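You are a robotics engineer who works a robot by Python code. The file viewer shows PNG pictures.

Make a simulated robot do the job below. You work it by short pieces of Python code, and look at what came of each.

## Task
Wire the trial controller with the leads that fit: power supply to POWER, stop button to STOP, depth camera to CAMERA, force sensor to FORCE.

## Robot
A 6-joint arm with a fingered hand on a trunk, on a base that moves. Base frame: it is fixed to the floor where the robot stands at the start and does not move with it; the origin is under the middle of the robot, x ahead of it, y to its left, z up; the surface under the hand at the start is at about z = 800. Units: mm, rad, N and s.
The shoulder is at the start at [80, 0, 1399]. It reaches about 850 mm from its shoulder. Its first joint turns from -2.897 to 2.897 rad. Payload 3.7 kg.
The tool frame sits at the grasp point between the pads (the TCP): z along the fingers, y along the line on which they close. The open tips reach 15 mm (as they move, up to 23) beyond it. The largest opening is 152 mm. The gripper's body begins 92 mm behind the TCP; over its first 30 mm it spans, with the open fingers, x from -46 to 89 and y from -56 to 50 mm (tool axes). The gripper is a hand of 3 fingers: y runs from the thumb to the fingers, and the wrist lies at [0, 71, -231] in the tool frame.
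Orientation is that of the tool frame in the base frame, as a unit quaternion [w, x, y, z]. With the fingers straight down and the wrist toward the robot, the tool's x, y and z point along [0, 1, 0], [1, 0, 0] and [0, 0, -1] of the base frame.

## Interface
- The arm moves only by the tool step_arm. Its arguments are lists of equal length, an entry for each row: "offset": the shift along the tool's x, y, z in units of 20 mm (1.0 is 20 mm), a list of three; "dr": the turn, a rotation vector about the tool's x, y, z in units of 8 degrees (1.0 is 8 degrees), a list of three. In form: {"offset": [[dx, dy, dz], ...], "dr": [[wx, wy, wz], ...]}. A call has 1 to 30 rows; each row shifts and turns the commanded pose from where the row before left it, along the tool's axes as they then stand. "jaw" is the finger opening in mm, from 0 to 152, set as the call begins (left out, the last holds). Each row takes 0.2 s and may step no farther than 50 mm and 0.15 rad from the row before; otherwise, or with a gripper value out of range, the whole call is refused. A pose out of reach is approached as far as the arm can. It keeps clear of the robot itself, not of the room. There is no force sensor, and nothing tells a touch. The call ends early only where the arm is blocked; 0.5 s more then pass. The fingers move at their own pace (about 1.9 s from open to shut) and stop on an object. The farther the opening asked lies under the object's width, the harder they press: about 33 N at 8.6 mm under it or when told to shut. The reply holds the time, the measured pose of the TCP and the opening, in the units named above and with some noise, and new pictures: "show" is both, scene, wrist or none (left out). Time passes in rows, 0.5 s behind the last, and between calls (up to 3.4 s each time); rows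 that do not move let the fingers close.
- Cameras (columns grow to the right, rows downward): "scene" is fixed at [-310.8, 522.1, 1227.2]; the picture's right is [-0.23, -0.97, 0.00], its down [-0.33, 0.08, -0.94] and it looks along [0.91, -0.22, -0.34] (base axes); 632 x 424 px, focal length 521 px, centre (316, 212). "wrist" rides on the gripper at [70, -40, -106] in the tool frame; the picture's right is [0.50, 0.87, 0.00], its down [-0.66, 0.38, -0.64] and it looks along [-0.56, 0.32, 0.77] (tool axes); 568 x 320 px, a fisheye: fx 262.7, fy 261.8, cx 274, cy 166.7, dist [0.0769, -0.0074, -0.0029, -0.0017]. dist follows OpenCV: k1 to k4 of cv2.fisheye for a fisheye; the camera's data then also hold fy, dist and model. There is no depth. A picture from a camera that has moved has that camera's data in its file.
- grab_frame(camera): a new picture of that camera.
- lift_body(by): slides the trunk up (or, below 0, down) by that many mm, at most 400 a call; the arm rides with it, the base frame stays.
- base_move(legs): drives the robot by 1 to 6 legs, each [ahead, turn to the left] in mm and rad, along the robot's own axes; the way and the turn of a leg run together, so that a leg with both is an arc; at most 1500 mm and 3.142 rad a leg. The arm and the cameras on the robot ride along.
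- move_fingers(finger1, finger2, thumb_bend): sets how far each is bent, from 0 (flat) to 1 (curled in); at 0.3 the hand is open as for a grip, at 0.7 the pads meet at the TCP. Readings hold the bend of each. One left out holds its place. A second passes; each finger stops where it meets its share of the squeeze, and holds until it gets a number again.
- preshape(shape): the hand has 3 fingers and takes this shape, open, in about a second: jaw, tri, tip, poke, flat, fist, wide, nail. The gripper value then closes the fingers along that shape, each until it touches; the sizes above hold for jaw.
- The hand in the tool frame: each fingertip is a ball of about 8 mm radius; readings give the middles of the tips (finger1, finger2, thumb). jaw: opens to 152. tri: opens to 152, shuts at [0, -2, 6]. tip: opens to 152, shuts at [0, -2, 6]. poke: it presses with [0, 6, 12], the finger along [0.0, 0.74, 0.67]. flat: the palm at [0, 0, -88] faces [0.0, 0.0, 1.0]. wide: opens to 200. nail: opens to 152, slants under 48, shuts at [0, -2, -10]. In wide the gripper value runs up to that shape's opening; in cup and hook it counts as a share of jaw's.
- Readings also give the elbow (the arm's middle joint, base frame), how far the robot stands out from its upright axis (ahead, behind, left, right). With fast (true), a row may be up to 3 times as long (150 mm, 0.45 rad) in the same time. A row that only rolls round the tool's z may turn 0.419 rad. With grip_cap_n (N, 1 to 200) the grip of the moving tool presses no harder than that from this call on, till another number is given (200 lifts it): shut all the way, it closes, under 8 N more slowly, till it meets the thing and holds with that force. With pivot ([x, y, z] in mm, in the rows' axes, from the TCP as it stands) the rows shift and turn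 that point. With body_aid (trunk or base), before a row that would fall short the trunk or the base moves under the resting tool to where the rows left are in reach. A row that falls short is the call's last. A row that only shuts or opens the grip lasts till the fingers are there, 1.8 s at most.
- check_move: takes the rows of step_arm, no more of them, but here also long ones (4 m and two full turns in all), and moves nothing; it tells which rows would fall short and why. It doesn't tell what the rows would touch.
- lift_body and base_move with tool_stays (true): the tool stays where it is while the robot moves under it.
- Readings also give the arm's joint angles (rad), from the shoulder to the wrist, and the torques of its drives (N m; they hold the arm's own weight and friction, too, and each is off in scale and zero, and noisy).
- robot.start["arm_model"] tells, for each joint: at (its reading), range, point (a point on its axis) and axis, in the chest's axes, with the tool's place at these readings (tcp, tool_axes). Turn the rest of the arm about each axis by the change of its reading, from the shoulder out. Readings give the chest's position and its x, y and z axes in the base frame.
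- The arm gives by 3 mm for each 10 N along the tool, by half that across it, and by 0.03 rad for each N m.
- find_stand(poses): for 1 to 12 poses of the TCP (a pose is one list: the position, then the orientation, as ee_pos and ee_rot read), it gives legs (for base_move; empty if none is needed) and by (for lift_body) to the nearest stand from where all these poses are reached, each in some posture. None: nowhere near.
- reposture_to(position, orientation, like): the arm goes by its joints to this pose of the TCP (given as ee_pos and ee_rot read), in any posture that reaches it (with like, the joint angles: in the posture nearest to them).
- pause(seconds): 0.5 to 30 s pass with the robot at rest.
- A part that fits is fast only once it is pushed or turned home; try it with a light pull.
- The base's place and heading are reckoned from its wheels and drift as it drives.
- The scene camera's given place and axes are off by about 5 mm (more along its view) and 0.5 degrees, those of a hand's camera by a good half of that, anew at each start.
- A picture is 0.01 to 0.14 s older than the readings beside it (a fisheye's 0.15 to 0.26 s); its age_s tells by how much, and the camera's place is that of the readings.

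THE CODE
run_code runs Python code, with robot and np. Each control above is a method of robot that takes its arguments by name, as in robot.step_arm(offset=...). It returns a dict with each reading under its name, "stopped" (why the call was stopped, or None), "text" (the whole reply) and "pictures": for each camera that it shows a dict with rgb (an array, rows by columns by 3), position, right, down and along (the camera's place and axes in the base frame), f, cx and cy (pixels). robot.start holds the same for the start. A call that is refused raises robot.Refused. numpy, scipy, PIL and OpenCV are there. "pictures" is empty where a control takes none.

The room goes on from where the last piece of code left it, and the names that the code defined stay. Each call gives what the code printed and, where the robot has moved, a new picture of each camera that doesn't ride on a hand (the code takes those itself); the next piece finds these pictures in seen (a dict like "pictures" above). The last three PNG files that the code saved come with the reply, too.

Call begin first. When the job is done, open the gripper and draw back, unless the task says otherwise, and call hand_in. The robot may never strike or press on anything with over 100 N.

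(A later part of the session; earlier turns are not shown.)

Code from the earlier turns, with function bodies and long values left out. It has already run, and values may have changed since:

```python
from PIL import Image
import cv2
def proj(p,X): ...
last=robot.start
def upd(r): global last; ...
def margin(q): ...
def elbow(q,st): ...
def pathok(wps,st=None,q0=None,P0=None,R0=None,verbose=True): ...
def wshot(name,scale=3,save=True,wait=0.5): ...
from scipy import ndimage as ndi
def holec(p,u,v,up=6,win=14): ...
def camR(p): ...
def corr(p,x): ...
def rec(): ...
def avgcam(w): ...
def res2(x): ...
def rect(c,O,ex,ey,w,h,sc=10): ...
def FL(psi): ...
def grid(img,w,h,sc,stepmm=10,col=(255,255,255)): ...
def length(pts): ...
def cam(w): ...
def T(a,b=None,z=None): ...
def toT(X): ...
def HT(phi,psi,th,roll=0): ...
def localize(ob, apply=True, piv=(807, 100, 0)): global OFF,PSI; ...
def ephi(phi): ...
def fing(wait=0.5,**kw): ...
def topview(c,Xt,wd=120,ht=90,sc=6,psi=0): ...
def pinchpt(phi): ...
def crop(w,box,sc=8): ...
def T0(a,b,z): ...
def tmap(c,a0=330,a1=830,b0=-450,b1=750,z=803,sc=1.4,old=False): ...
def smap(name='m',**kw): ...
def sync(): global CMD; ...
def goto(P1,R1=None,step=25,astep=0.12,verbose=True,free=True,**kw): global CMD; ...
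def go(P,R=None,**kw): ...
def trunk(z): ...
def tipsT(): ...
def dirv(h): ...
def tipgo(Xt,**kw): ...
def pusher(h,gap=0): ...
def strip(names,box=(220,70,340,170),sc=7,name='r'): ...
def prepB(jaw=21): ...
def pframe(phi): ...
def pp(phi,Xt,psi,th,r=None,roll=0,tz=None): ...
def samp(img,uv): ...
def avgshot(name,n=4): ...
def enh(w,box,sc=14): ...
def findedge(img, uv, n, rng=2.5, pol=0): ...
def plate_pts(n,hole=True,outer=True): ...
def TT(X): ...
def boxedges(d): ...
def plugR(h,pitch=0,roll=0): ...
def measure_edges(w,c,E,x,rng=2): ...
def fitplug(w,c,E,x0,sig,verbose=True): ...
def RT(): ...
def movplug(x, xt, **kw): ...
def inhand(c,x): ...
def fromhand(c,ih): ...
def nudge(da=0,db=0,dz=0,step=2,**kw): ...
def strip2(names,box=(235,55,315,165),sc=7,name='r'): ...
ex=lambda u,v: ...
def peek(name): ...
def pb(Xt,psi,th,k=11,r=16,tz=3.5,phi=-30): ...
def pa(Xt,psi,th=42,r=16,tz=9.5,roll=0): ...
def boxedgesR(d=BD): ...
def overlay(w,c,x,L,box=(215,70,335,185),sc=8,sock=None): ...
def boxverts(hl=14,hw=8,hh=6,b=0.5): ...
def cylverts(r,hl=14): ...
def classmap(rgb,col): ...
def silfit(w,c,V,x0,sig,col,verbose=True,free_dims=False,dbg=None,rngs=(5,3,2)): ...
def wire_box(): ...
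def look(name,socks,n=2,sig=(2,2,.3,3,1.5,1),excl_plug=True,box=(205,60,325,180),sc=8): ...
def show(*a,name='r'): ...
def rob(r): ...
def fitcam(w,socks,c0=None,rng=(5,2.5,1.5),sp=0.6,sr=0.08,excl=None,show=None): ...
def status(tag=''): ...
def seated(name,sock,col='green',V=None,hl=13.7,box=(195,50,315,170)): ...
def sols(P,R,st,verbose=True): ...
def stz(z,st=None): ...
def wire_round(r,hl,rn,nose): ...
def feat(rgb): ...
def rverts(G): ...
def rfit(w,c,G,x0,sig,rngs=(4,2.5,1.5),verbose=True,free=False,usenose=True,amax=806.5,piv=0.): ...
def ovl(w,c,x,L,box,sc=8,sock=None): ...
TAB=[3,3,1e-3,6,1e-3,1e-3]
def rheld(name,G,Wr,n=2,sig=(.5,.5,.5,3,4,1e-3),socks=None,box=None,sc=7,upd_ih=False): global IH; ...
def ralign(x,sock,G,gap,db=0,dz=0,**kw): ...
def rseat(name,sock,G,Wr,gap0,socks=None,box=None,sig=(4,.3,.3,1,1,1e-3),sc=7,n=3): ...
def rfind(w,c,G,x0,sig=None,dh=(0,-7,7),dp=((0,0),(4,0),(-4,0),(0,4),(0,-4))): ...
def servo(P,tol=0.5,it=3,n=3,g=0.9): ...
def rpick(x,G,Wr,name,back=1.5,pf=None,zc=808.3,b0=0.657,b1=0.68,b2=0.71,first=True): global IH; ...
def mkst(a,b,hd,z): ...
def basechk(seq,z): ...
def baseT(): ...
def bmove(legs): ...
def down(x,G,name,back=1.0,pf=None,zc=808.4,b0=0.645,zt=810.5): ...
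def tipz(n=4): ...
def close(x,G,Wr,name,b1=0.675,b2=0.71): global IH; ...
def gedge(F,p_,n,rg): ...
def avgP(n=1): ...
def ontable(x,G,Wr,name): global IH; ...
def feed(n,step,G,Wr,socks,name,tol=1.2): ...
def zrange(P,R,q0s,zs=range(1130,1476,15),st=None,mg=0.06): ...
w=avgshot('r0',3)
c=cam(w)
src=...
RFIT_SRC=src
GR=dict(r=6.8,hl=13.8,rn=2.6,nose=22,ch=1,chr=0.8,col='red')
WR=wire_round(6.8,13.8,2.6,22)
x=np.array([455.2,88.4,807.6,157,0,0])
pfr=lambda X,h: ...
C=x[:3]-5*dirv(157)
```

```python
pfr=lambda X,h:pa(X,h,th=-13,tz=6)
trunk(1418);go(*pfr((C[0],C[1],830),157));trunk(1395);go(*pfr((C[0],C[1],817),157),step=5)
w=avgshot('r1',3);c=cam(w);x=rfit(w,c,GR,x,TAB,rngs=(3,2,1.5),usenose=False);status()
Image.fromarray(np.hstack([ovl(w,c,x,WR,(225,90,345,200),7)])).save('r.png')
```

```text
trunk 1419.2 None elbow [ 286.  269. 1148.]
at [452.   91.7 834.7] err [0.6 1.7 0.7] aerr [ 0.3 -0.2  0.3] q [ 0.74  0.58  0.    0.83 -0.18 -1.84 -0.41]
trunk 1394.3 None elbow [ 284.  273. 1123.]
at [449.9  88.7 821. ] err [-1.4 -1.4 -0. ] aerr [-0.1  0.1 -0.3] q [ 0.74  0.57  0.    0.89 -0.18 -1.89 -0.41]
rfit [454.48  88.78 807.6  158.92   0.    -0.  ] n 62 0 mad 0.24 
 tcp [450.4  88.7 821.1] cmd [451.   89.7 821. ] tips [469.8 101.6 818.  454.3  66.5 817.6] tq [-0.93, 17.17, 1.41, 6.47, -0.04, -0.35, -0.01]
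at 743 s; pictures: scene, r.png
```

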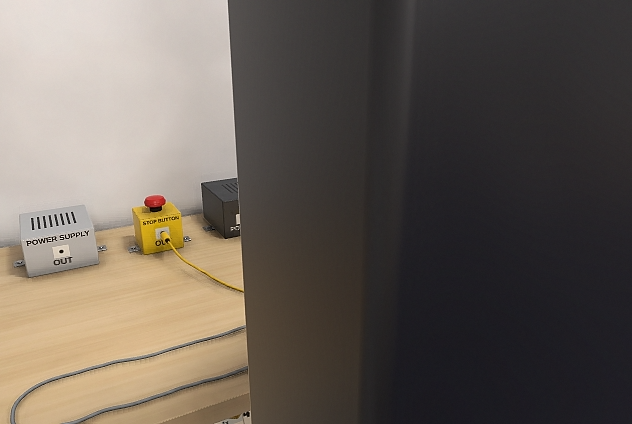

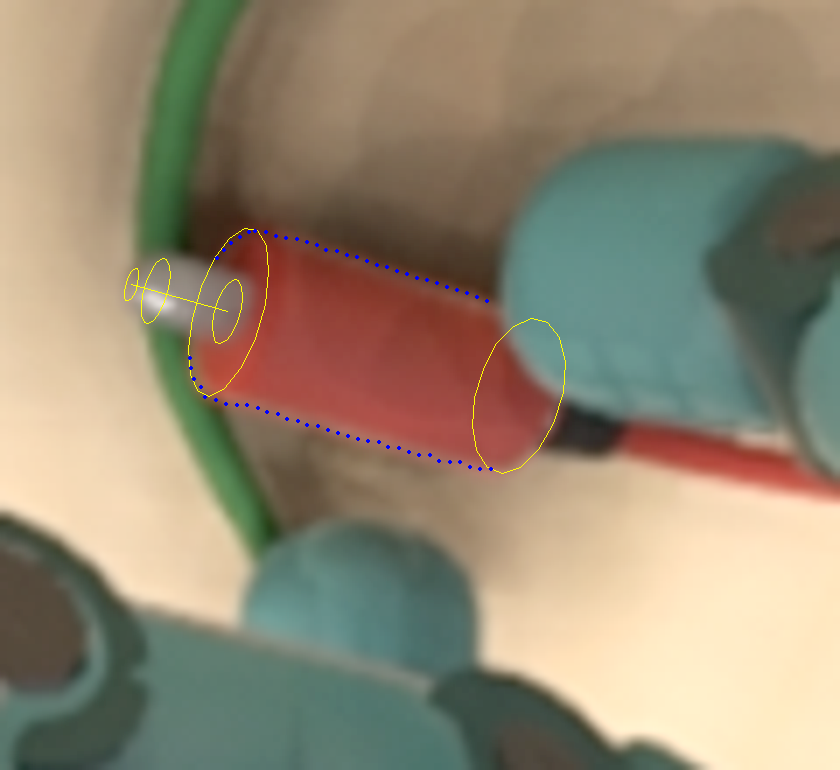

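```python
nudge(0.6,1.8,-2,step=3);fing(finger1=0.65,finger2=0.65,wait=0);status()
nudge(dz=-4.6,step=3);upd(robot.pause(seconds=.5));status()
fing(finger1=0.68,finger2=0.68);status()
w=avgshot('r2',3);c=cam(w);x=rfit(w,c,GR,x,TAB,rngs=(6,4,2,1.5),usenose=False);IH=inhand(c,x)
BX4=(225,90,345,200);w['ov']=ovl(w,c,x,WR,BX4,7);show(('r2','ov'))
```

```text
bend [0.65, 0.65, 1.0] tips [[16.0, 9.3, 6.1], [-15.8, 8.2, 6.3], [-0.1, 29.5, -39.8]] r [18.51 17.8  29.5 ]
 tcp [450.5  90.2 817.6] cmd [451.6  91.5 819. ] tips [466.3 100.8 813.7 452.9  71.9 813.4] tq [-0.75, 17.36, 1.34, 6.47, 0.03, -0.35, 0.04]
 tcp [450.4  90.1 813.9] cmd [451.6  91.5 814.4] tips [466.3 100.7 810.  453.7  72.  809.6] tq [-0.55, 15.47, 1.44, 6.36, -0.06, -0.34, 0.01]
bend [0.65, 0.69, 1.0] tips [[15.6, 8.9, 5.7], [-9.0, 4.5, 4.6], [-0.1, 29.5, -39.8]] r [17.96 10.06 29.5 ]
 tcp [450.2  90.3 815.3] cmd [451.6  91.5 814.4] tips [465.5 100.7 811.7 451.6  79.8 811.9] tq [-0.52, 15.1, 1.48, 5.25, 0.12, -0.55, -0.1]
rfit [453.48  88.85 807.6  174.81   0.    -0.  ] n 17 0 mad 0.22
at 748 s; pictures: scene, r.png
```

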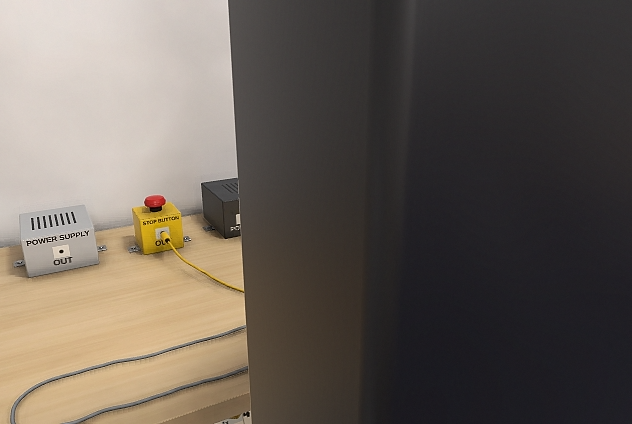

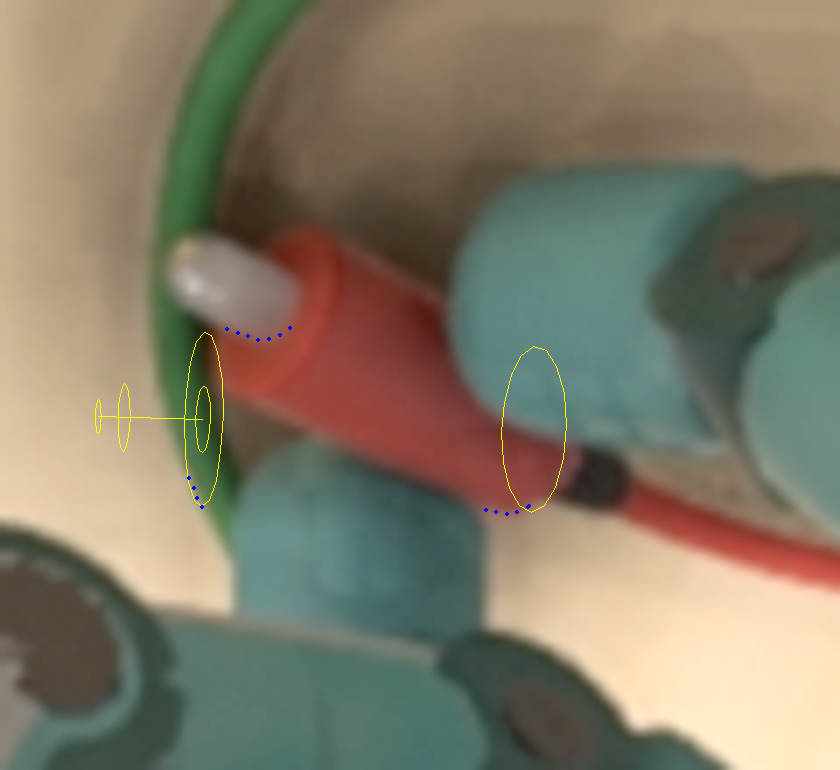

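```python
fing(finger1=0.62,finger2=0.62);nudge(dz=6,step=3)
w=avgshot('r3',3);c=cam(w);x=rfind(w,c,GR,[455,89,807.6,156,0,0]);status()
w['ov']=ovl(w,c,x,WR,BX4,7);show(('r3','ov'))
```

```text
bend [0.62, 0.62, 1.0] tips [[21.6, 11.6, 6.1], [-21.4, 12.1, 6.1], [-0.3, 29.7, -40.4]] r [24.52 24.58 29.7 ]
rfit [449.6   89.16 807.6  154.96   0.    -0.  ] n 21 0 mad 0.1 
score 20
 tcp [451.5  90.2 820.3] cmd [451.6  91.5 820.4] tips [472.3 103.3 817.5 455.2  65.3 817.1] tq [-0.4, 17.32, 1.51, 6.73, -0.03, -0.36, -0.03]
at 751 s; pictures: scene, r.png
```

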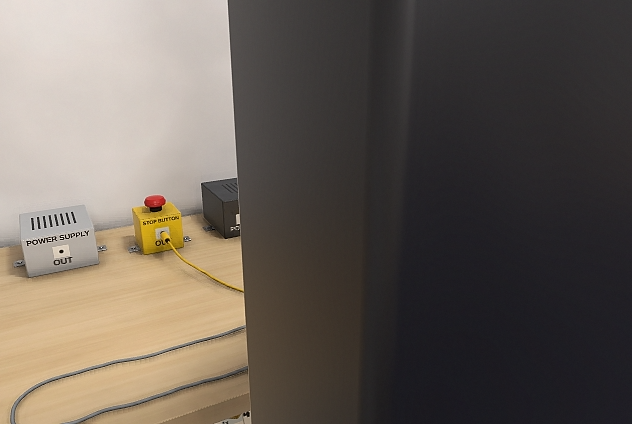

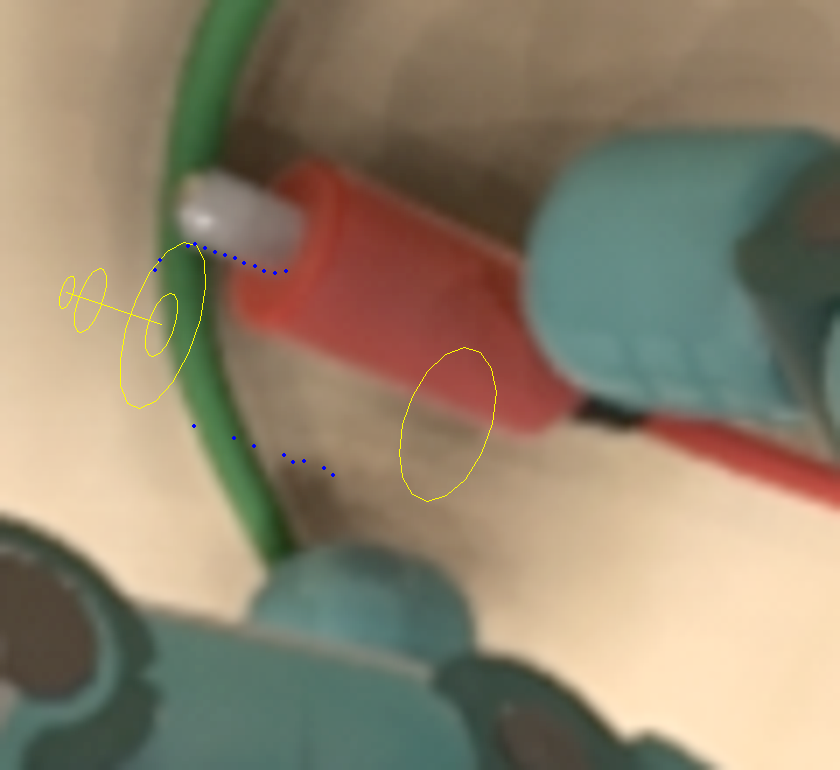

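```python
def cinit(w,c,col,x0,rad=35,V=None):
    L,teal,Y=classmap(w['rgb'],col);thr={'red':0.13,'yellow':0.17,'green':0.1,'grey':-0.01}[col]
    m=((L>thr)&~ndi.binary_dilation(teal)).astype(np.float32);tl=ndi.binary_dilation(teal).astype(np.float32)
    V=cylverts(6.8,13.8) if V is None else V;best=None
    def sc(x):
        uv=proj(c,TT(x[:3]+V@plugR(*x[3:]).T));hull=cv2.convexHull(np.round(uv*8).astype(np.int32));M=np.zeros(m.shape,np.uint8);cv2.fillConvexPoly(M,hull,1,8,3)
        return (M*(m-0.8*(1-m)*(1-tl))).sum()
    x=np.array(x0,float)
    for st,sh,n in[(5,12,3),(2,5,2),(1,2,1)]:
        cand=[x+[i*st,j*st,0,k*sh,0,0] for i in range(-n,n+1) for j in range(-n,n+1) for k in range(-2,3)]
        x=max(cand,key=sc)
    return x
x=cinit(w,c,'red',[457,92,807.6,155,0,0]);print(x)
x=rfind(w,c,GR,x,dh=(0,-3,3),dp=((0,0),(2,0),(-2,0)))
w['ov']=ovl(w,c,x,WR,BX4,7);show(('r3','ov'))
```

```text
[458.   96.  807.6 150.    0.    0. ]
rfit [457.67  96.57 807.6  152.06   0.     0.  ] n 60 16 mad 0.2 
score 69
at 751 s; pictures: r.png
```

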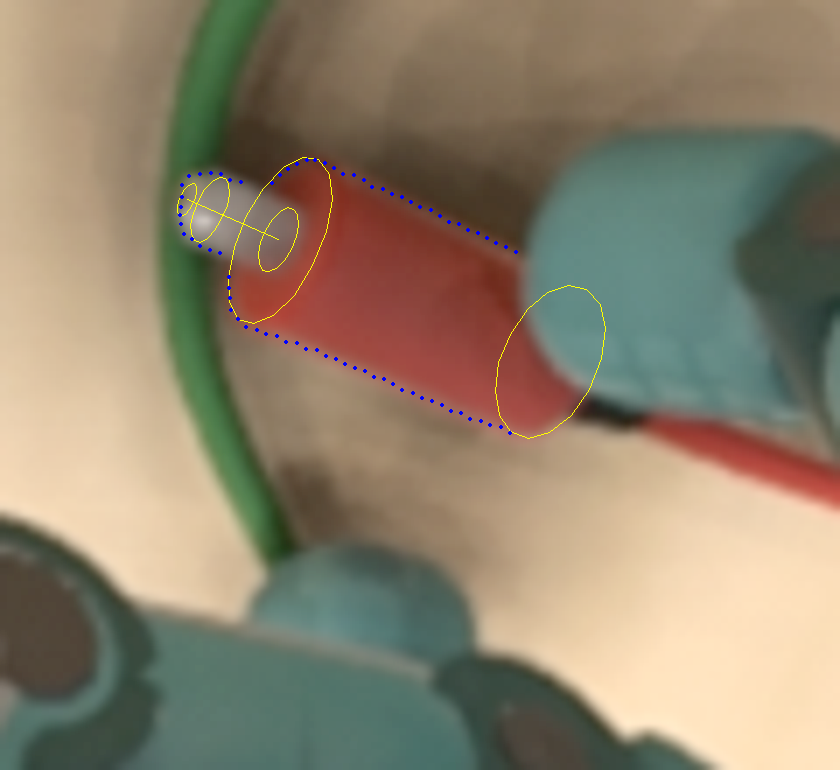

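```python
C=x[:3]-3*dirv(x[3]);h=x[3]
go(*pfr((C[0],C[1],817),h),step=3);print(servo(pfr((C[0],C[1],816),h)[0],it=2,tol=.7))
fing(finger1=0.65,finger2=0.65,wait=0);status()
nudge(dz=-3.7,step=3);upd(robot.pause(seconds=.5));status()
```

```text
at [451.2  97.4 820.2] err [-1.  -2.  -0.8] aerr [-0.1  0.  -0.1] q [ 0.72  0.55  0.    0.93 -0.14 -1.93 -0.3 ]
[-0.84 -0.37 -0.05]
bend [0.65, 0.65, 1.0] tips [[16.1, 9.2, 6.1], [-16.3, 9.2, 6.2], [-0.6, 29.0, -39.4]] r [18.54 18.72 29.01]
 tcp [451.1  99.1 820.6] cmd [452.  100.5 820.5] tips [467.8 108.5 816.7 452.6  79.8 816.7] tq [-0.67, 17.34, 1.31, 6.85, 0.01, -0.4, 0.0]
 tcp [451.2 101.1 817.6] cmd [452.  100.5 816.8] tips [467.9 110.4 813.7 452.6  81.8 813.7] tq [-0.83, 16.43, 1.27, 6.64, 0.02, -0.39, -0.04]
at 756 s; pictures: scene
```

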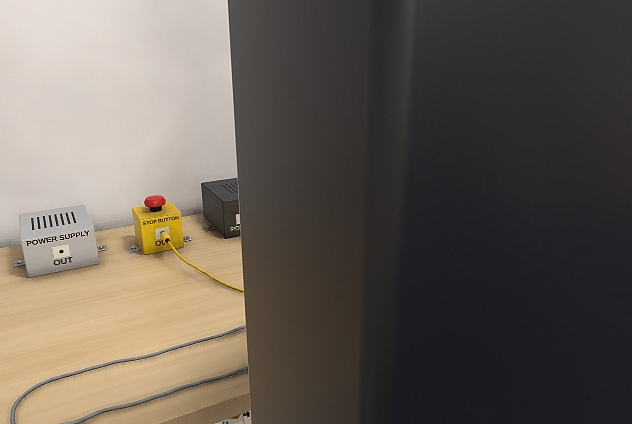

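```python
nudge(dz=-1.4,step=3);upd(robot.pause(seconds=.5));status()
fing(finger1=0.68,finger2=0.68);status()
w=avgshot('r4',3);c=cam(w);x=cinit(w,c,'red',x);x=rfind(w,c,GR,x,dh=(0,-3,3),dp=((0,0),(2,0),(-2,0)));IH=inhand(c,x)
w['ov']=ovl(w,c,x,WR,BX4,7);show(('r4','ov'))
```

```text
tcp [451.4 100.8 815.5] cmd [452.  100.5 815.4] tips [468.1 110.1 811.6 452.8  81.5 811.6] tq [-0.39, 17.34, 1.51, 6.31, -0.04, -0.35, -0.03]
bend [0.67, 0.67, 1.0] tips [[12.0, 7.8, 6.8], [-12.2, 7.0, 6.5], [0.4, 29.9, -40.5]] r [14.31 14.07 29.9 ]
 tcp [450.5  99.8 817.2] cmd [452.  100.5 815.4] tips [464.2 106.1 812.3 452.1  85.1 812.5] tq [-0.33, 14.37, 1.32, 5.61, -0.05, -0.63, -0.02]
rfit [456.79  98.   807.6  151.05   0.     0.  ] n 32 13 mad 0.24 
score 34
at 759 s; pictures: scene, r.png
```

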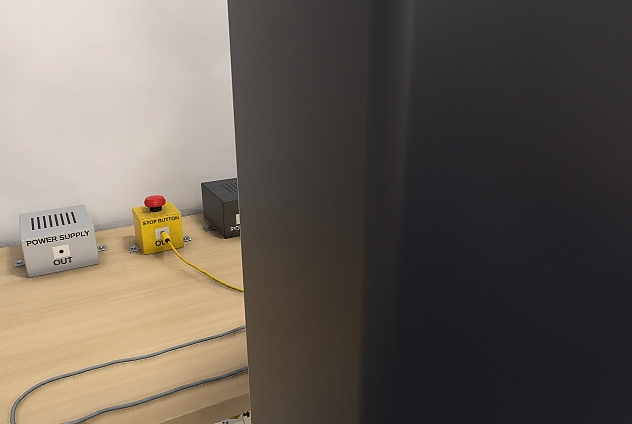

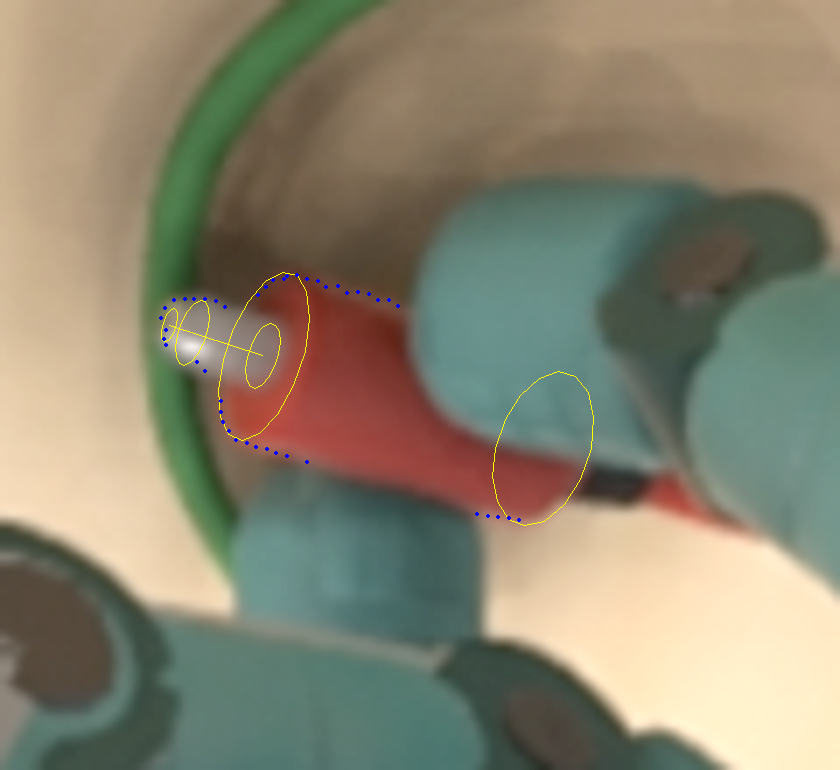

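```python
nudge(dz=9,step=2)
w,c,x=rheld('r5',GR,WR,sig=(1.5,1.5,2,4,4,1e-3),box=BX4)
upd(robot.pause(seconds=5))
w,c,x=rheld('r6',GR,WR,sig=(1.5,1.5,2,4,4,1e-3),box=BX4)
show(('r5','ov'),('r6','ov'))
```

```text
r5 rigid [457.6  97.2 815.2 151.1   0.1] fit [457.6  98.  815.5 152.3  -0.4] tips [ 12.    7.8   6.8 -12.2   7.    6.5] tq [-0.53, 17.44, 1.46, 6.55]
r6 rigid [457.6  97.2 815.2 151.1   0.1] fit [457.3  97.9 815.3 147.9   5.5] tips [ 12.    7.8   6.8 -12.2   7.    6.5] tq [-0.75, 16.97, 1.5, 6.61]
at 766 s; pictures: scene, r.png
```

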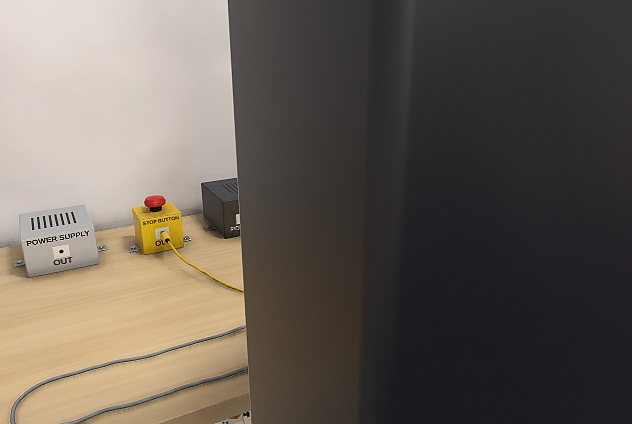

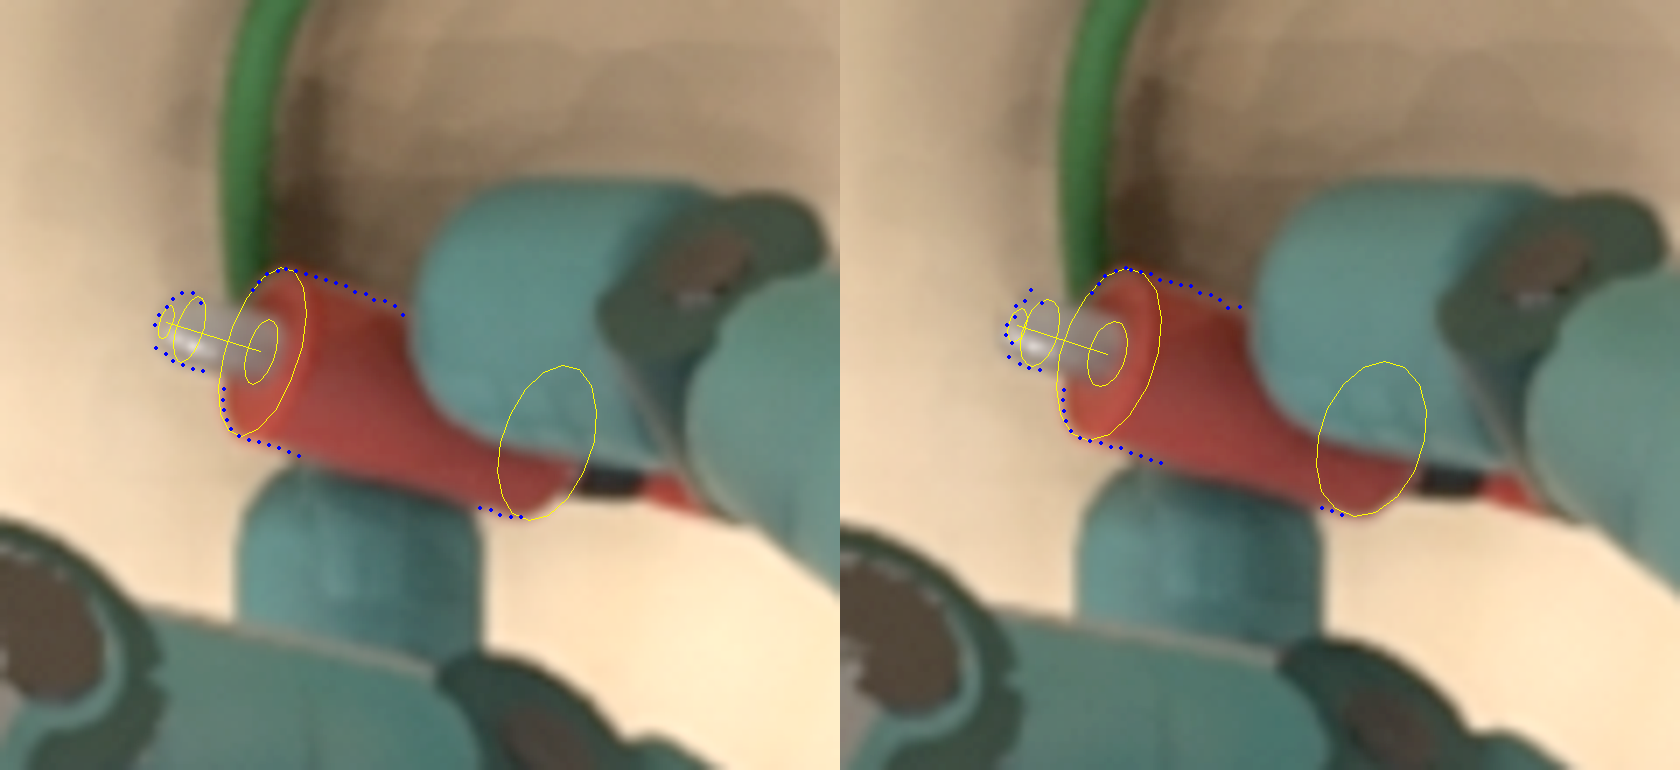

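```python
r=upd(robot.lift_body(by=35));sync();status()
pr=lambda X,h,th=-13:pa(X,h,th=th,tz=6)
wps=[pr((475,150,858),135,-24),pr((500,250,858),110,-24),pr((520,400,860),90,-15)]
pathok(wps)
```

```text
tcp [451.3  99.6 859.6] cmd [451.3  99.6 859.6] tips [465.  105.9 854.7 452.8  84.9 854.9] tq [-0.36, 16.34, 1.49, 6.91, 0.01, -0.43, -0.04]
  q [ 0.6   0.28  0.    1.4   0.04 -1.96  0.14] worst 0.0 margin 0.01 jump 0.12 elbow [ 238.  339. 1105.] min 1105
  q [ 0.3   0.22  0.    1.49  0.22 -1.89  0.92] worst 0.0 margin 0.01 jump 0.12 elbow [ 239.  379. 1098.] min 1098
  q [-0.01  0.25  0.    1.46  0.44 -1.72  1.59] worst 0.0 margin 0.01 jump 0.12 elbow [ 256.  412. 1102.] min 1098
at 768 s; pictures: scene
```

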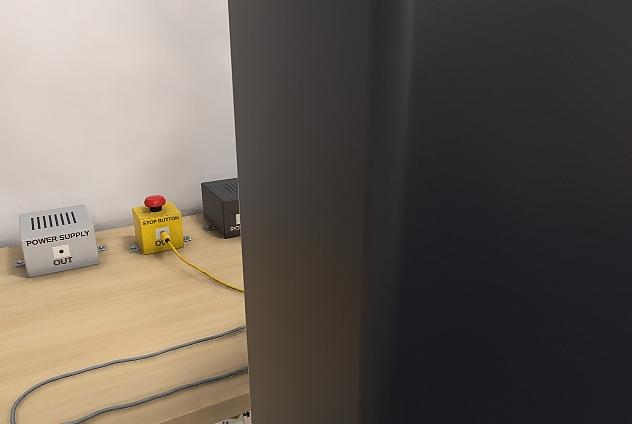

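```python
trunk(1450)
for p in wps: go(*p,step=12,astep=0.05,free=False)
print(last['fingertips'])
w=wshot('a1');tmap(cam(w),330,830,-250,600,803,1.8).save('t.png')
```

```text
trunk 1452.8 None elbow [ 285.  269. 1184.]
at [467.6 157.8 859.4] err [-0.5  0.9 -0.8] aerr [ 0.5 -0.   0.2] q [ 0.6   0.29  0.    1.27  0.04 -1.84  0.13]
at [498.2 260.2 859.7] err [ 1.6  1.  -0.5] aerr [ 0.4 -0.1  0.3] q [ 0.3   0.23  0.    1.37  0.22 -1.78  0.89]
at [520.2 409.5 865.3] err [0.2 0.2 1.6] aerr [ 0.5 -0.1  0.3] q [-0.01  0.26  0.    1.35  0.44 -1.62  1.54]
[[12.0, 7.8, 6.8], [-12.2, 7.0, 6.5], [0.7, 30.2, -39.6]]
at 777 s; pictures: scene, a1.png, t.png
```

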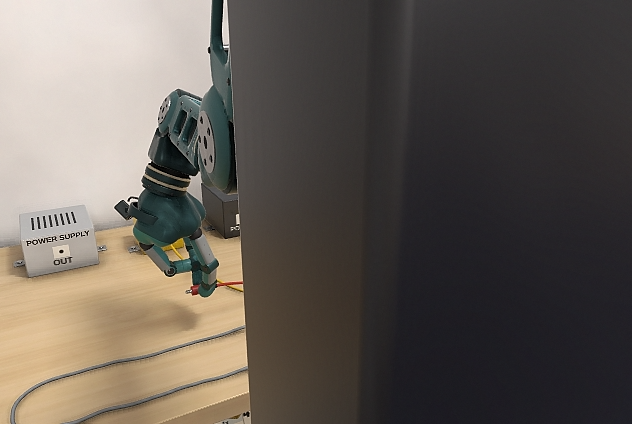

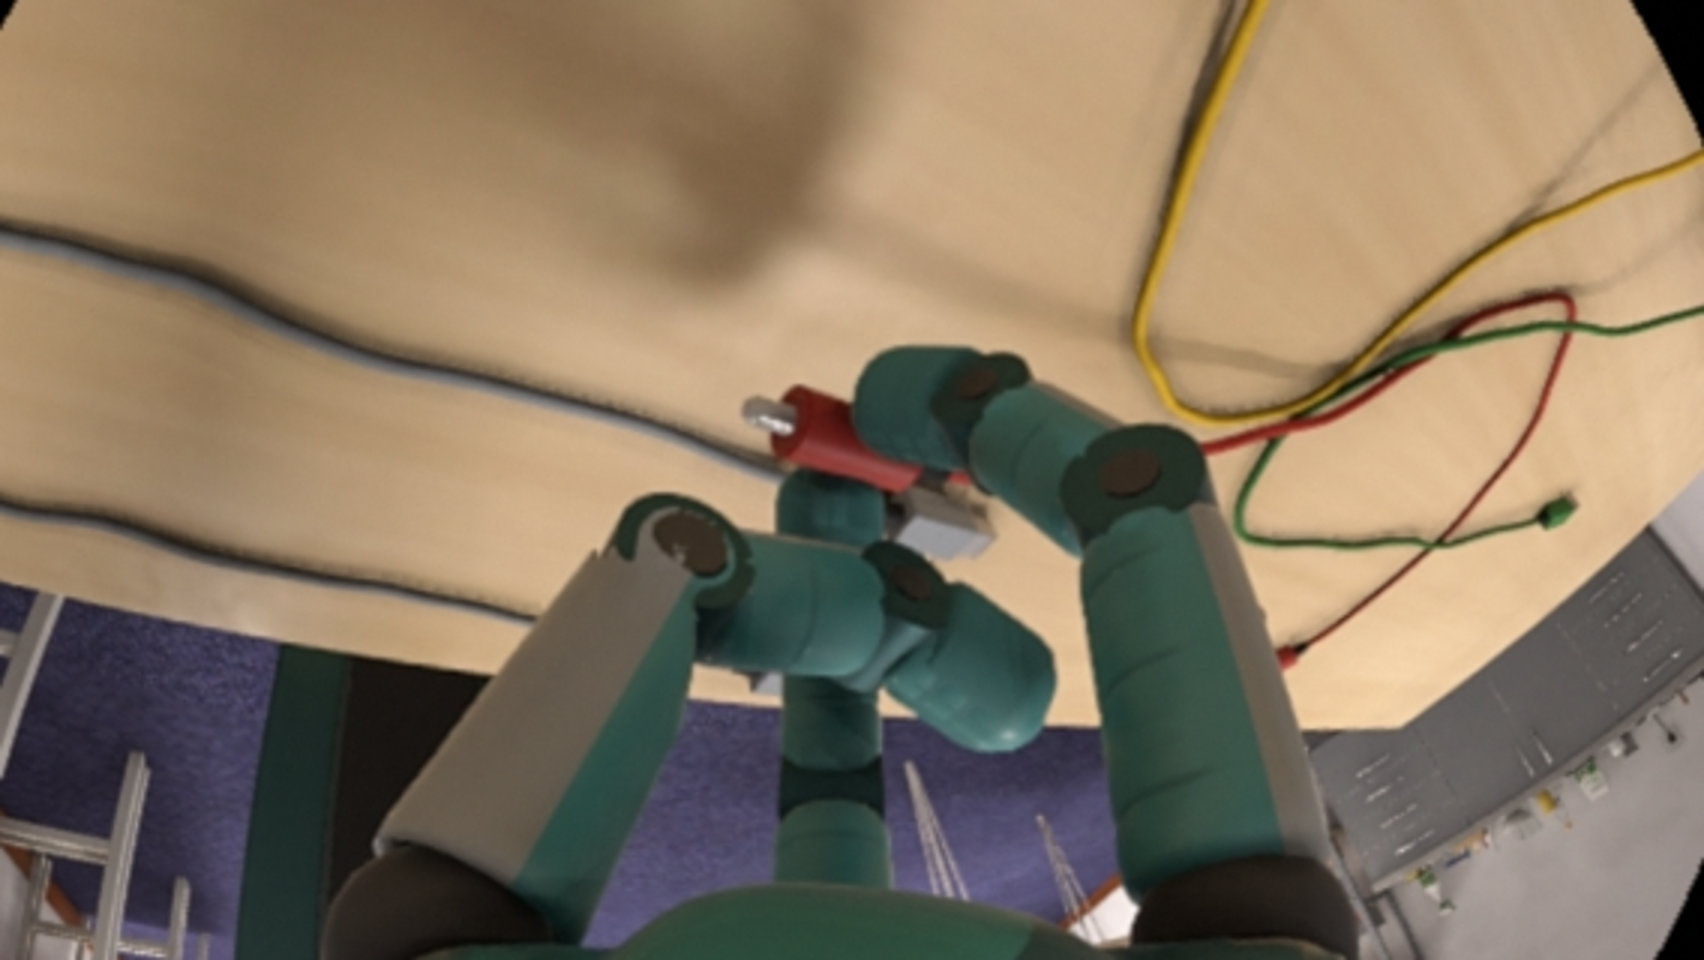

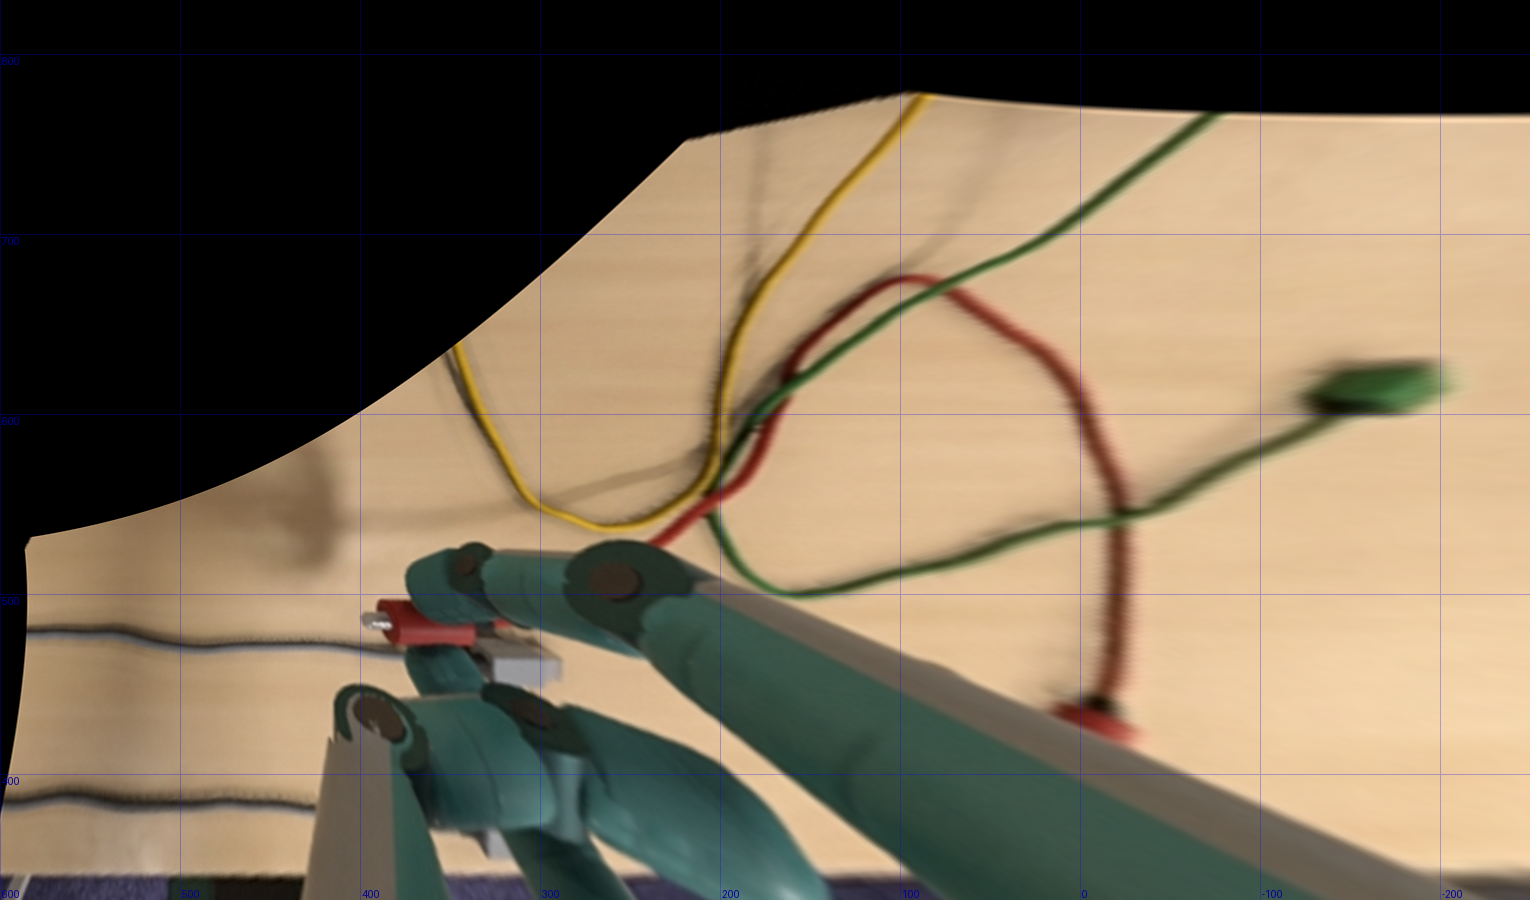

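```python
go(*pr((500,480,930),90,-10),step=10,astep=0.05,free=False)
w=wshot('a0',save=False)
go(*pr((500,580,960),90,-10),step=10,astep=0.05,free=False)
print(last['fingertips'])
w=wshot('a1');tmap(cam(w),330,830,-250,600,803,1.8).save('t.png')
```

```text
at [498.5 490.5 936.4] err [-1.5  1.6  1.9] aerr [0.3 0.1 0.2] q [-0.17  0.22  0.    1.67  0.54 -1.79  1.83]
at [500.4 589.  966.8] err [0.4 0.1 2.3] aerr [0.3 0.1 0.2] q [-0.42  0.3   0.    1.66  0.5  -1.74  2.08]
[[12.0, 7.8, 6.8], [-10.5, 6.6, 6.9], [-0.3, 28.6, -39.9]]
at 784 s; pictures: scene, a1.png, t.png
```

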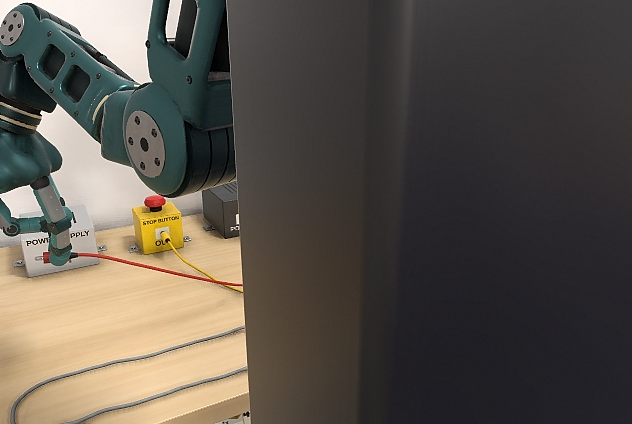

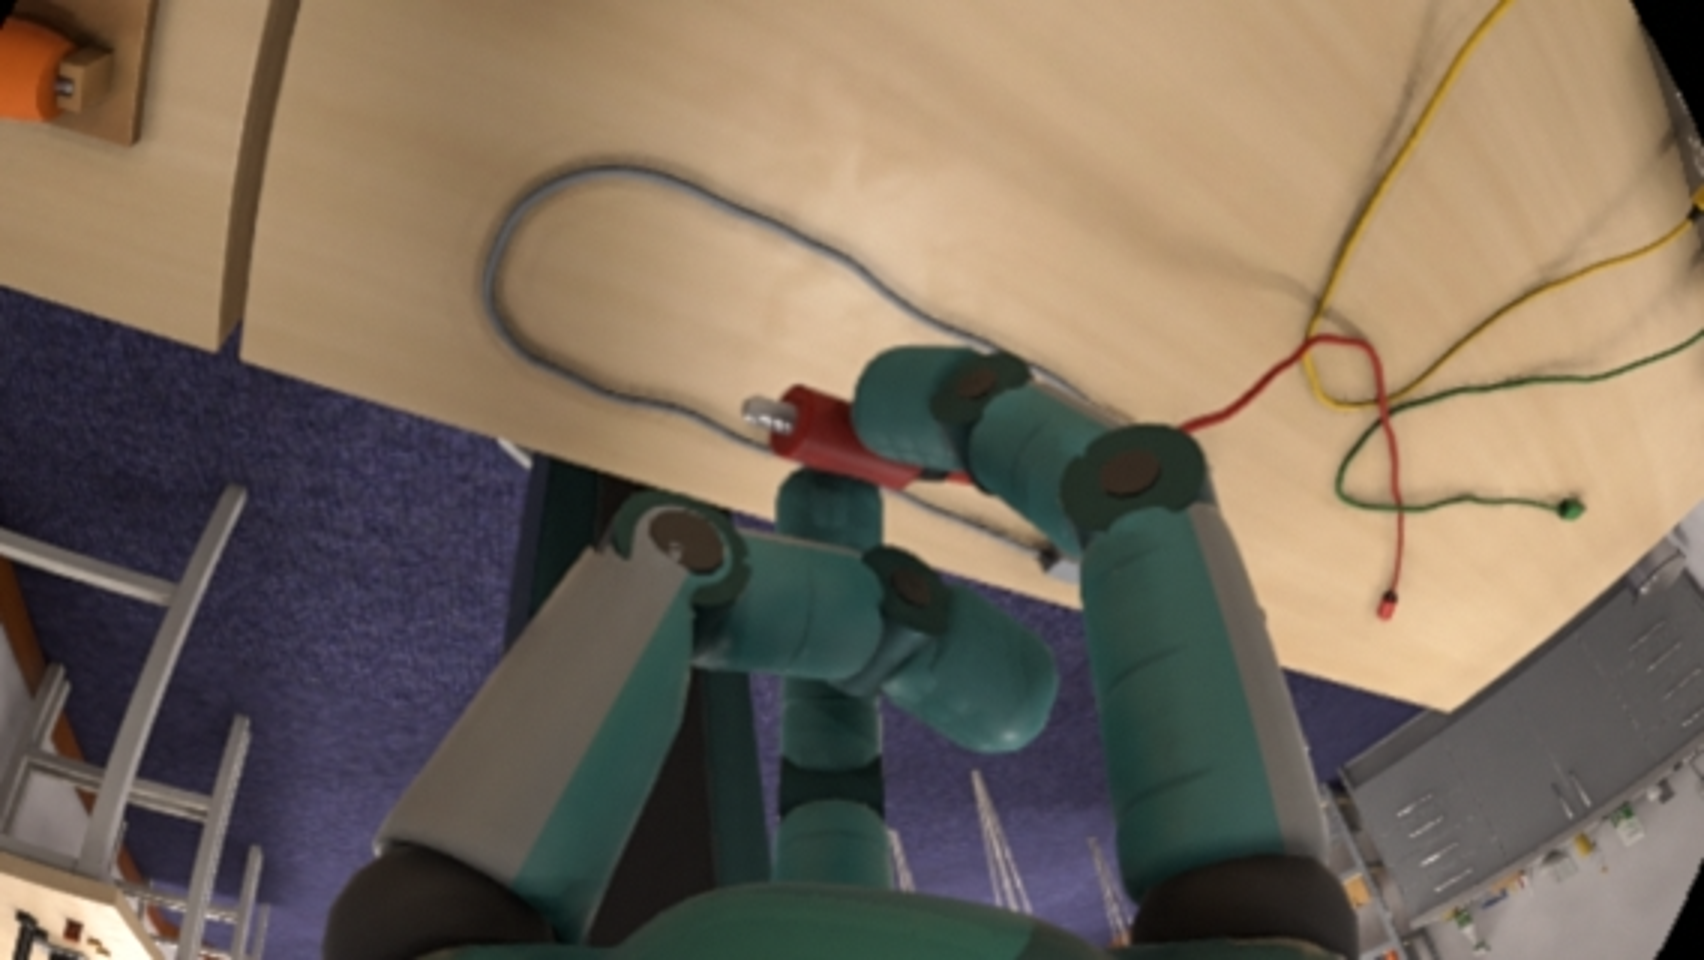

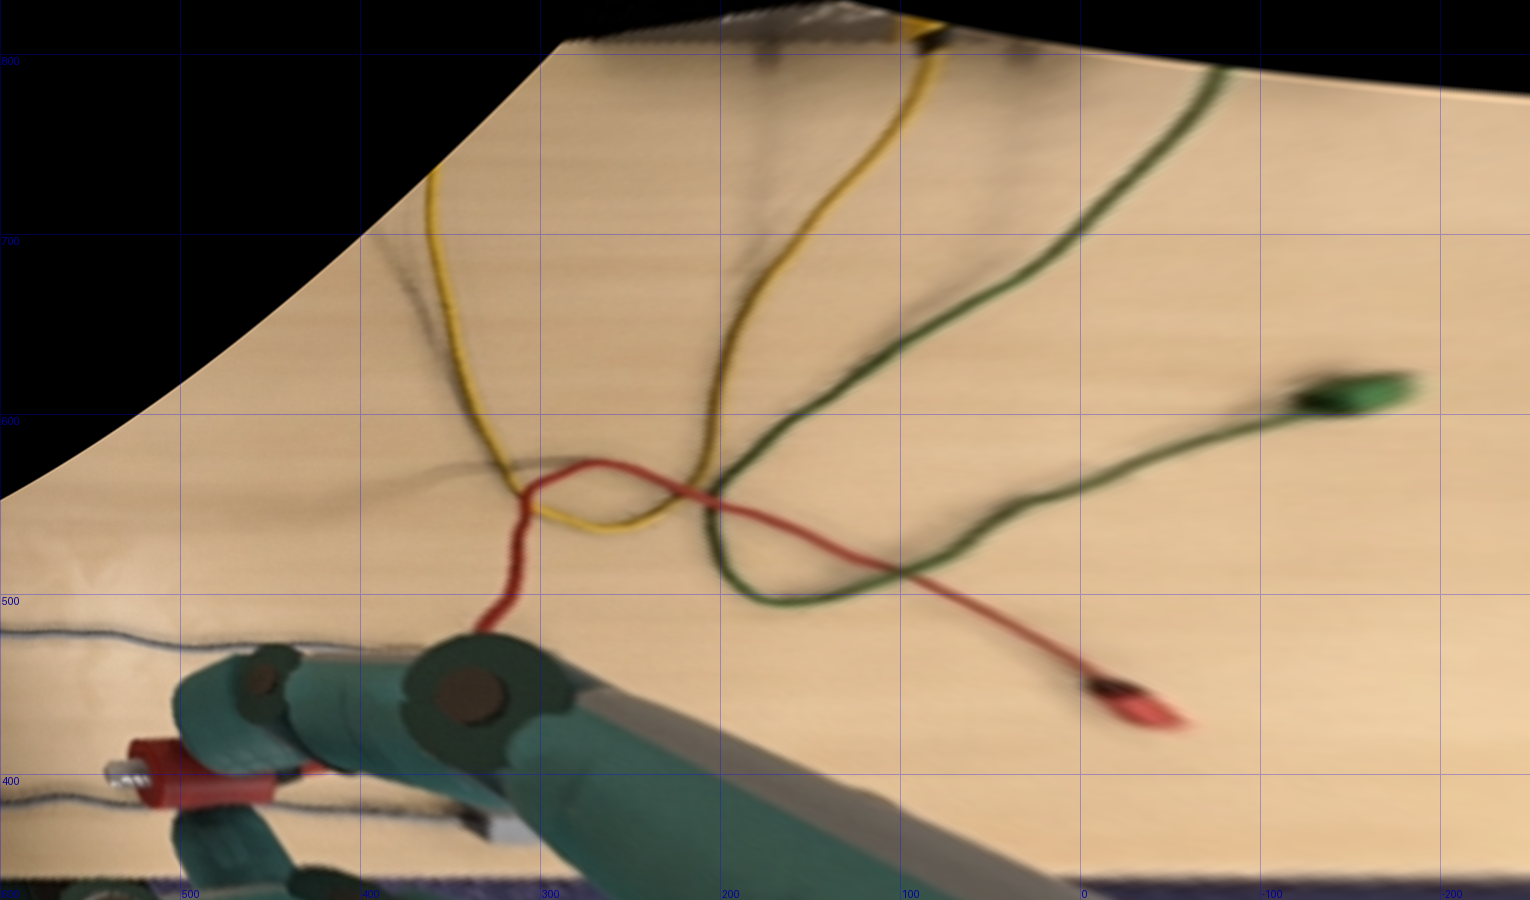

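```python
go(*pr((505,660,1000),90,-5),step=8,astep=0.05,free=False)
go(*pr((510,715,1030),90,-5),step=8,astep=0.05,free=False)
print(last['fingertips'])
w=wshot('a1');tmap(cam(w),330,830,-250,600,803,1.8).save('t.png')
```

```text
at [ 504.5  668.5 1008.9] err [-0.5  0.   3.6] aerr [0.1 0.1 0.3] q [-0.55  0.42  0.    1.62  0.54 -1.7   2.23]
at [ 509.4  721.8 1039.5] err [-0.6 -1.7  4.2] aerr [0.1 0.1 0.3] q [-0.65  0.54  0.    1.53  0.5  -1.68  2.32]
[[12.0, 7.8, 6.8], [-10.5, 6.6, 6.9], [0.6, 29.5, -40.4]]
at 789 s; pictures: scene, a1.png, t.png
```

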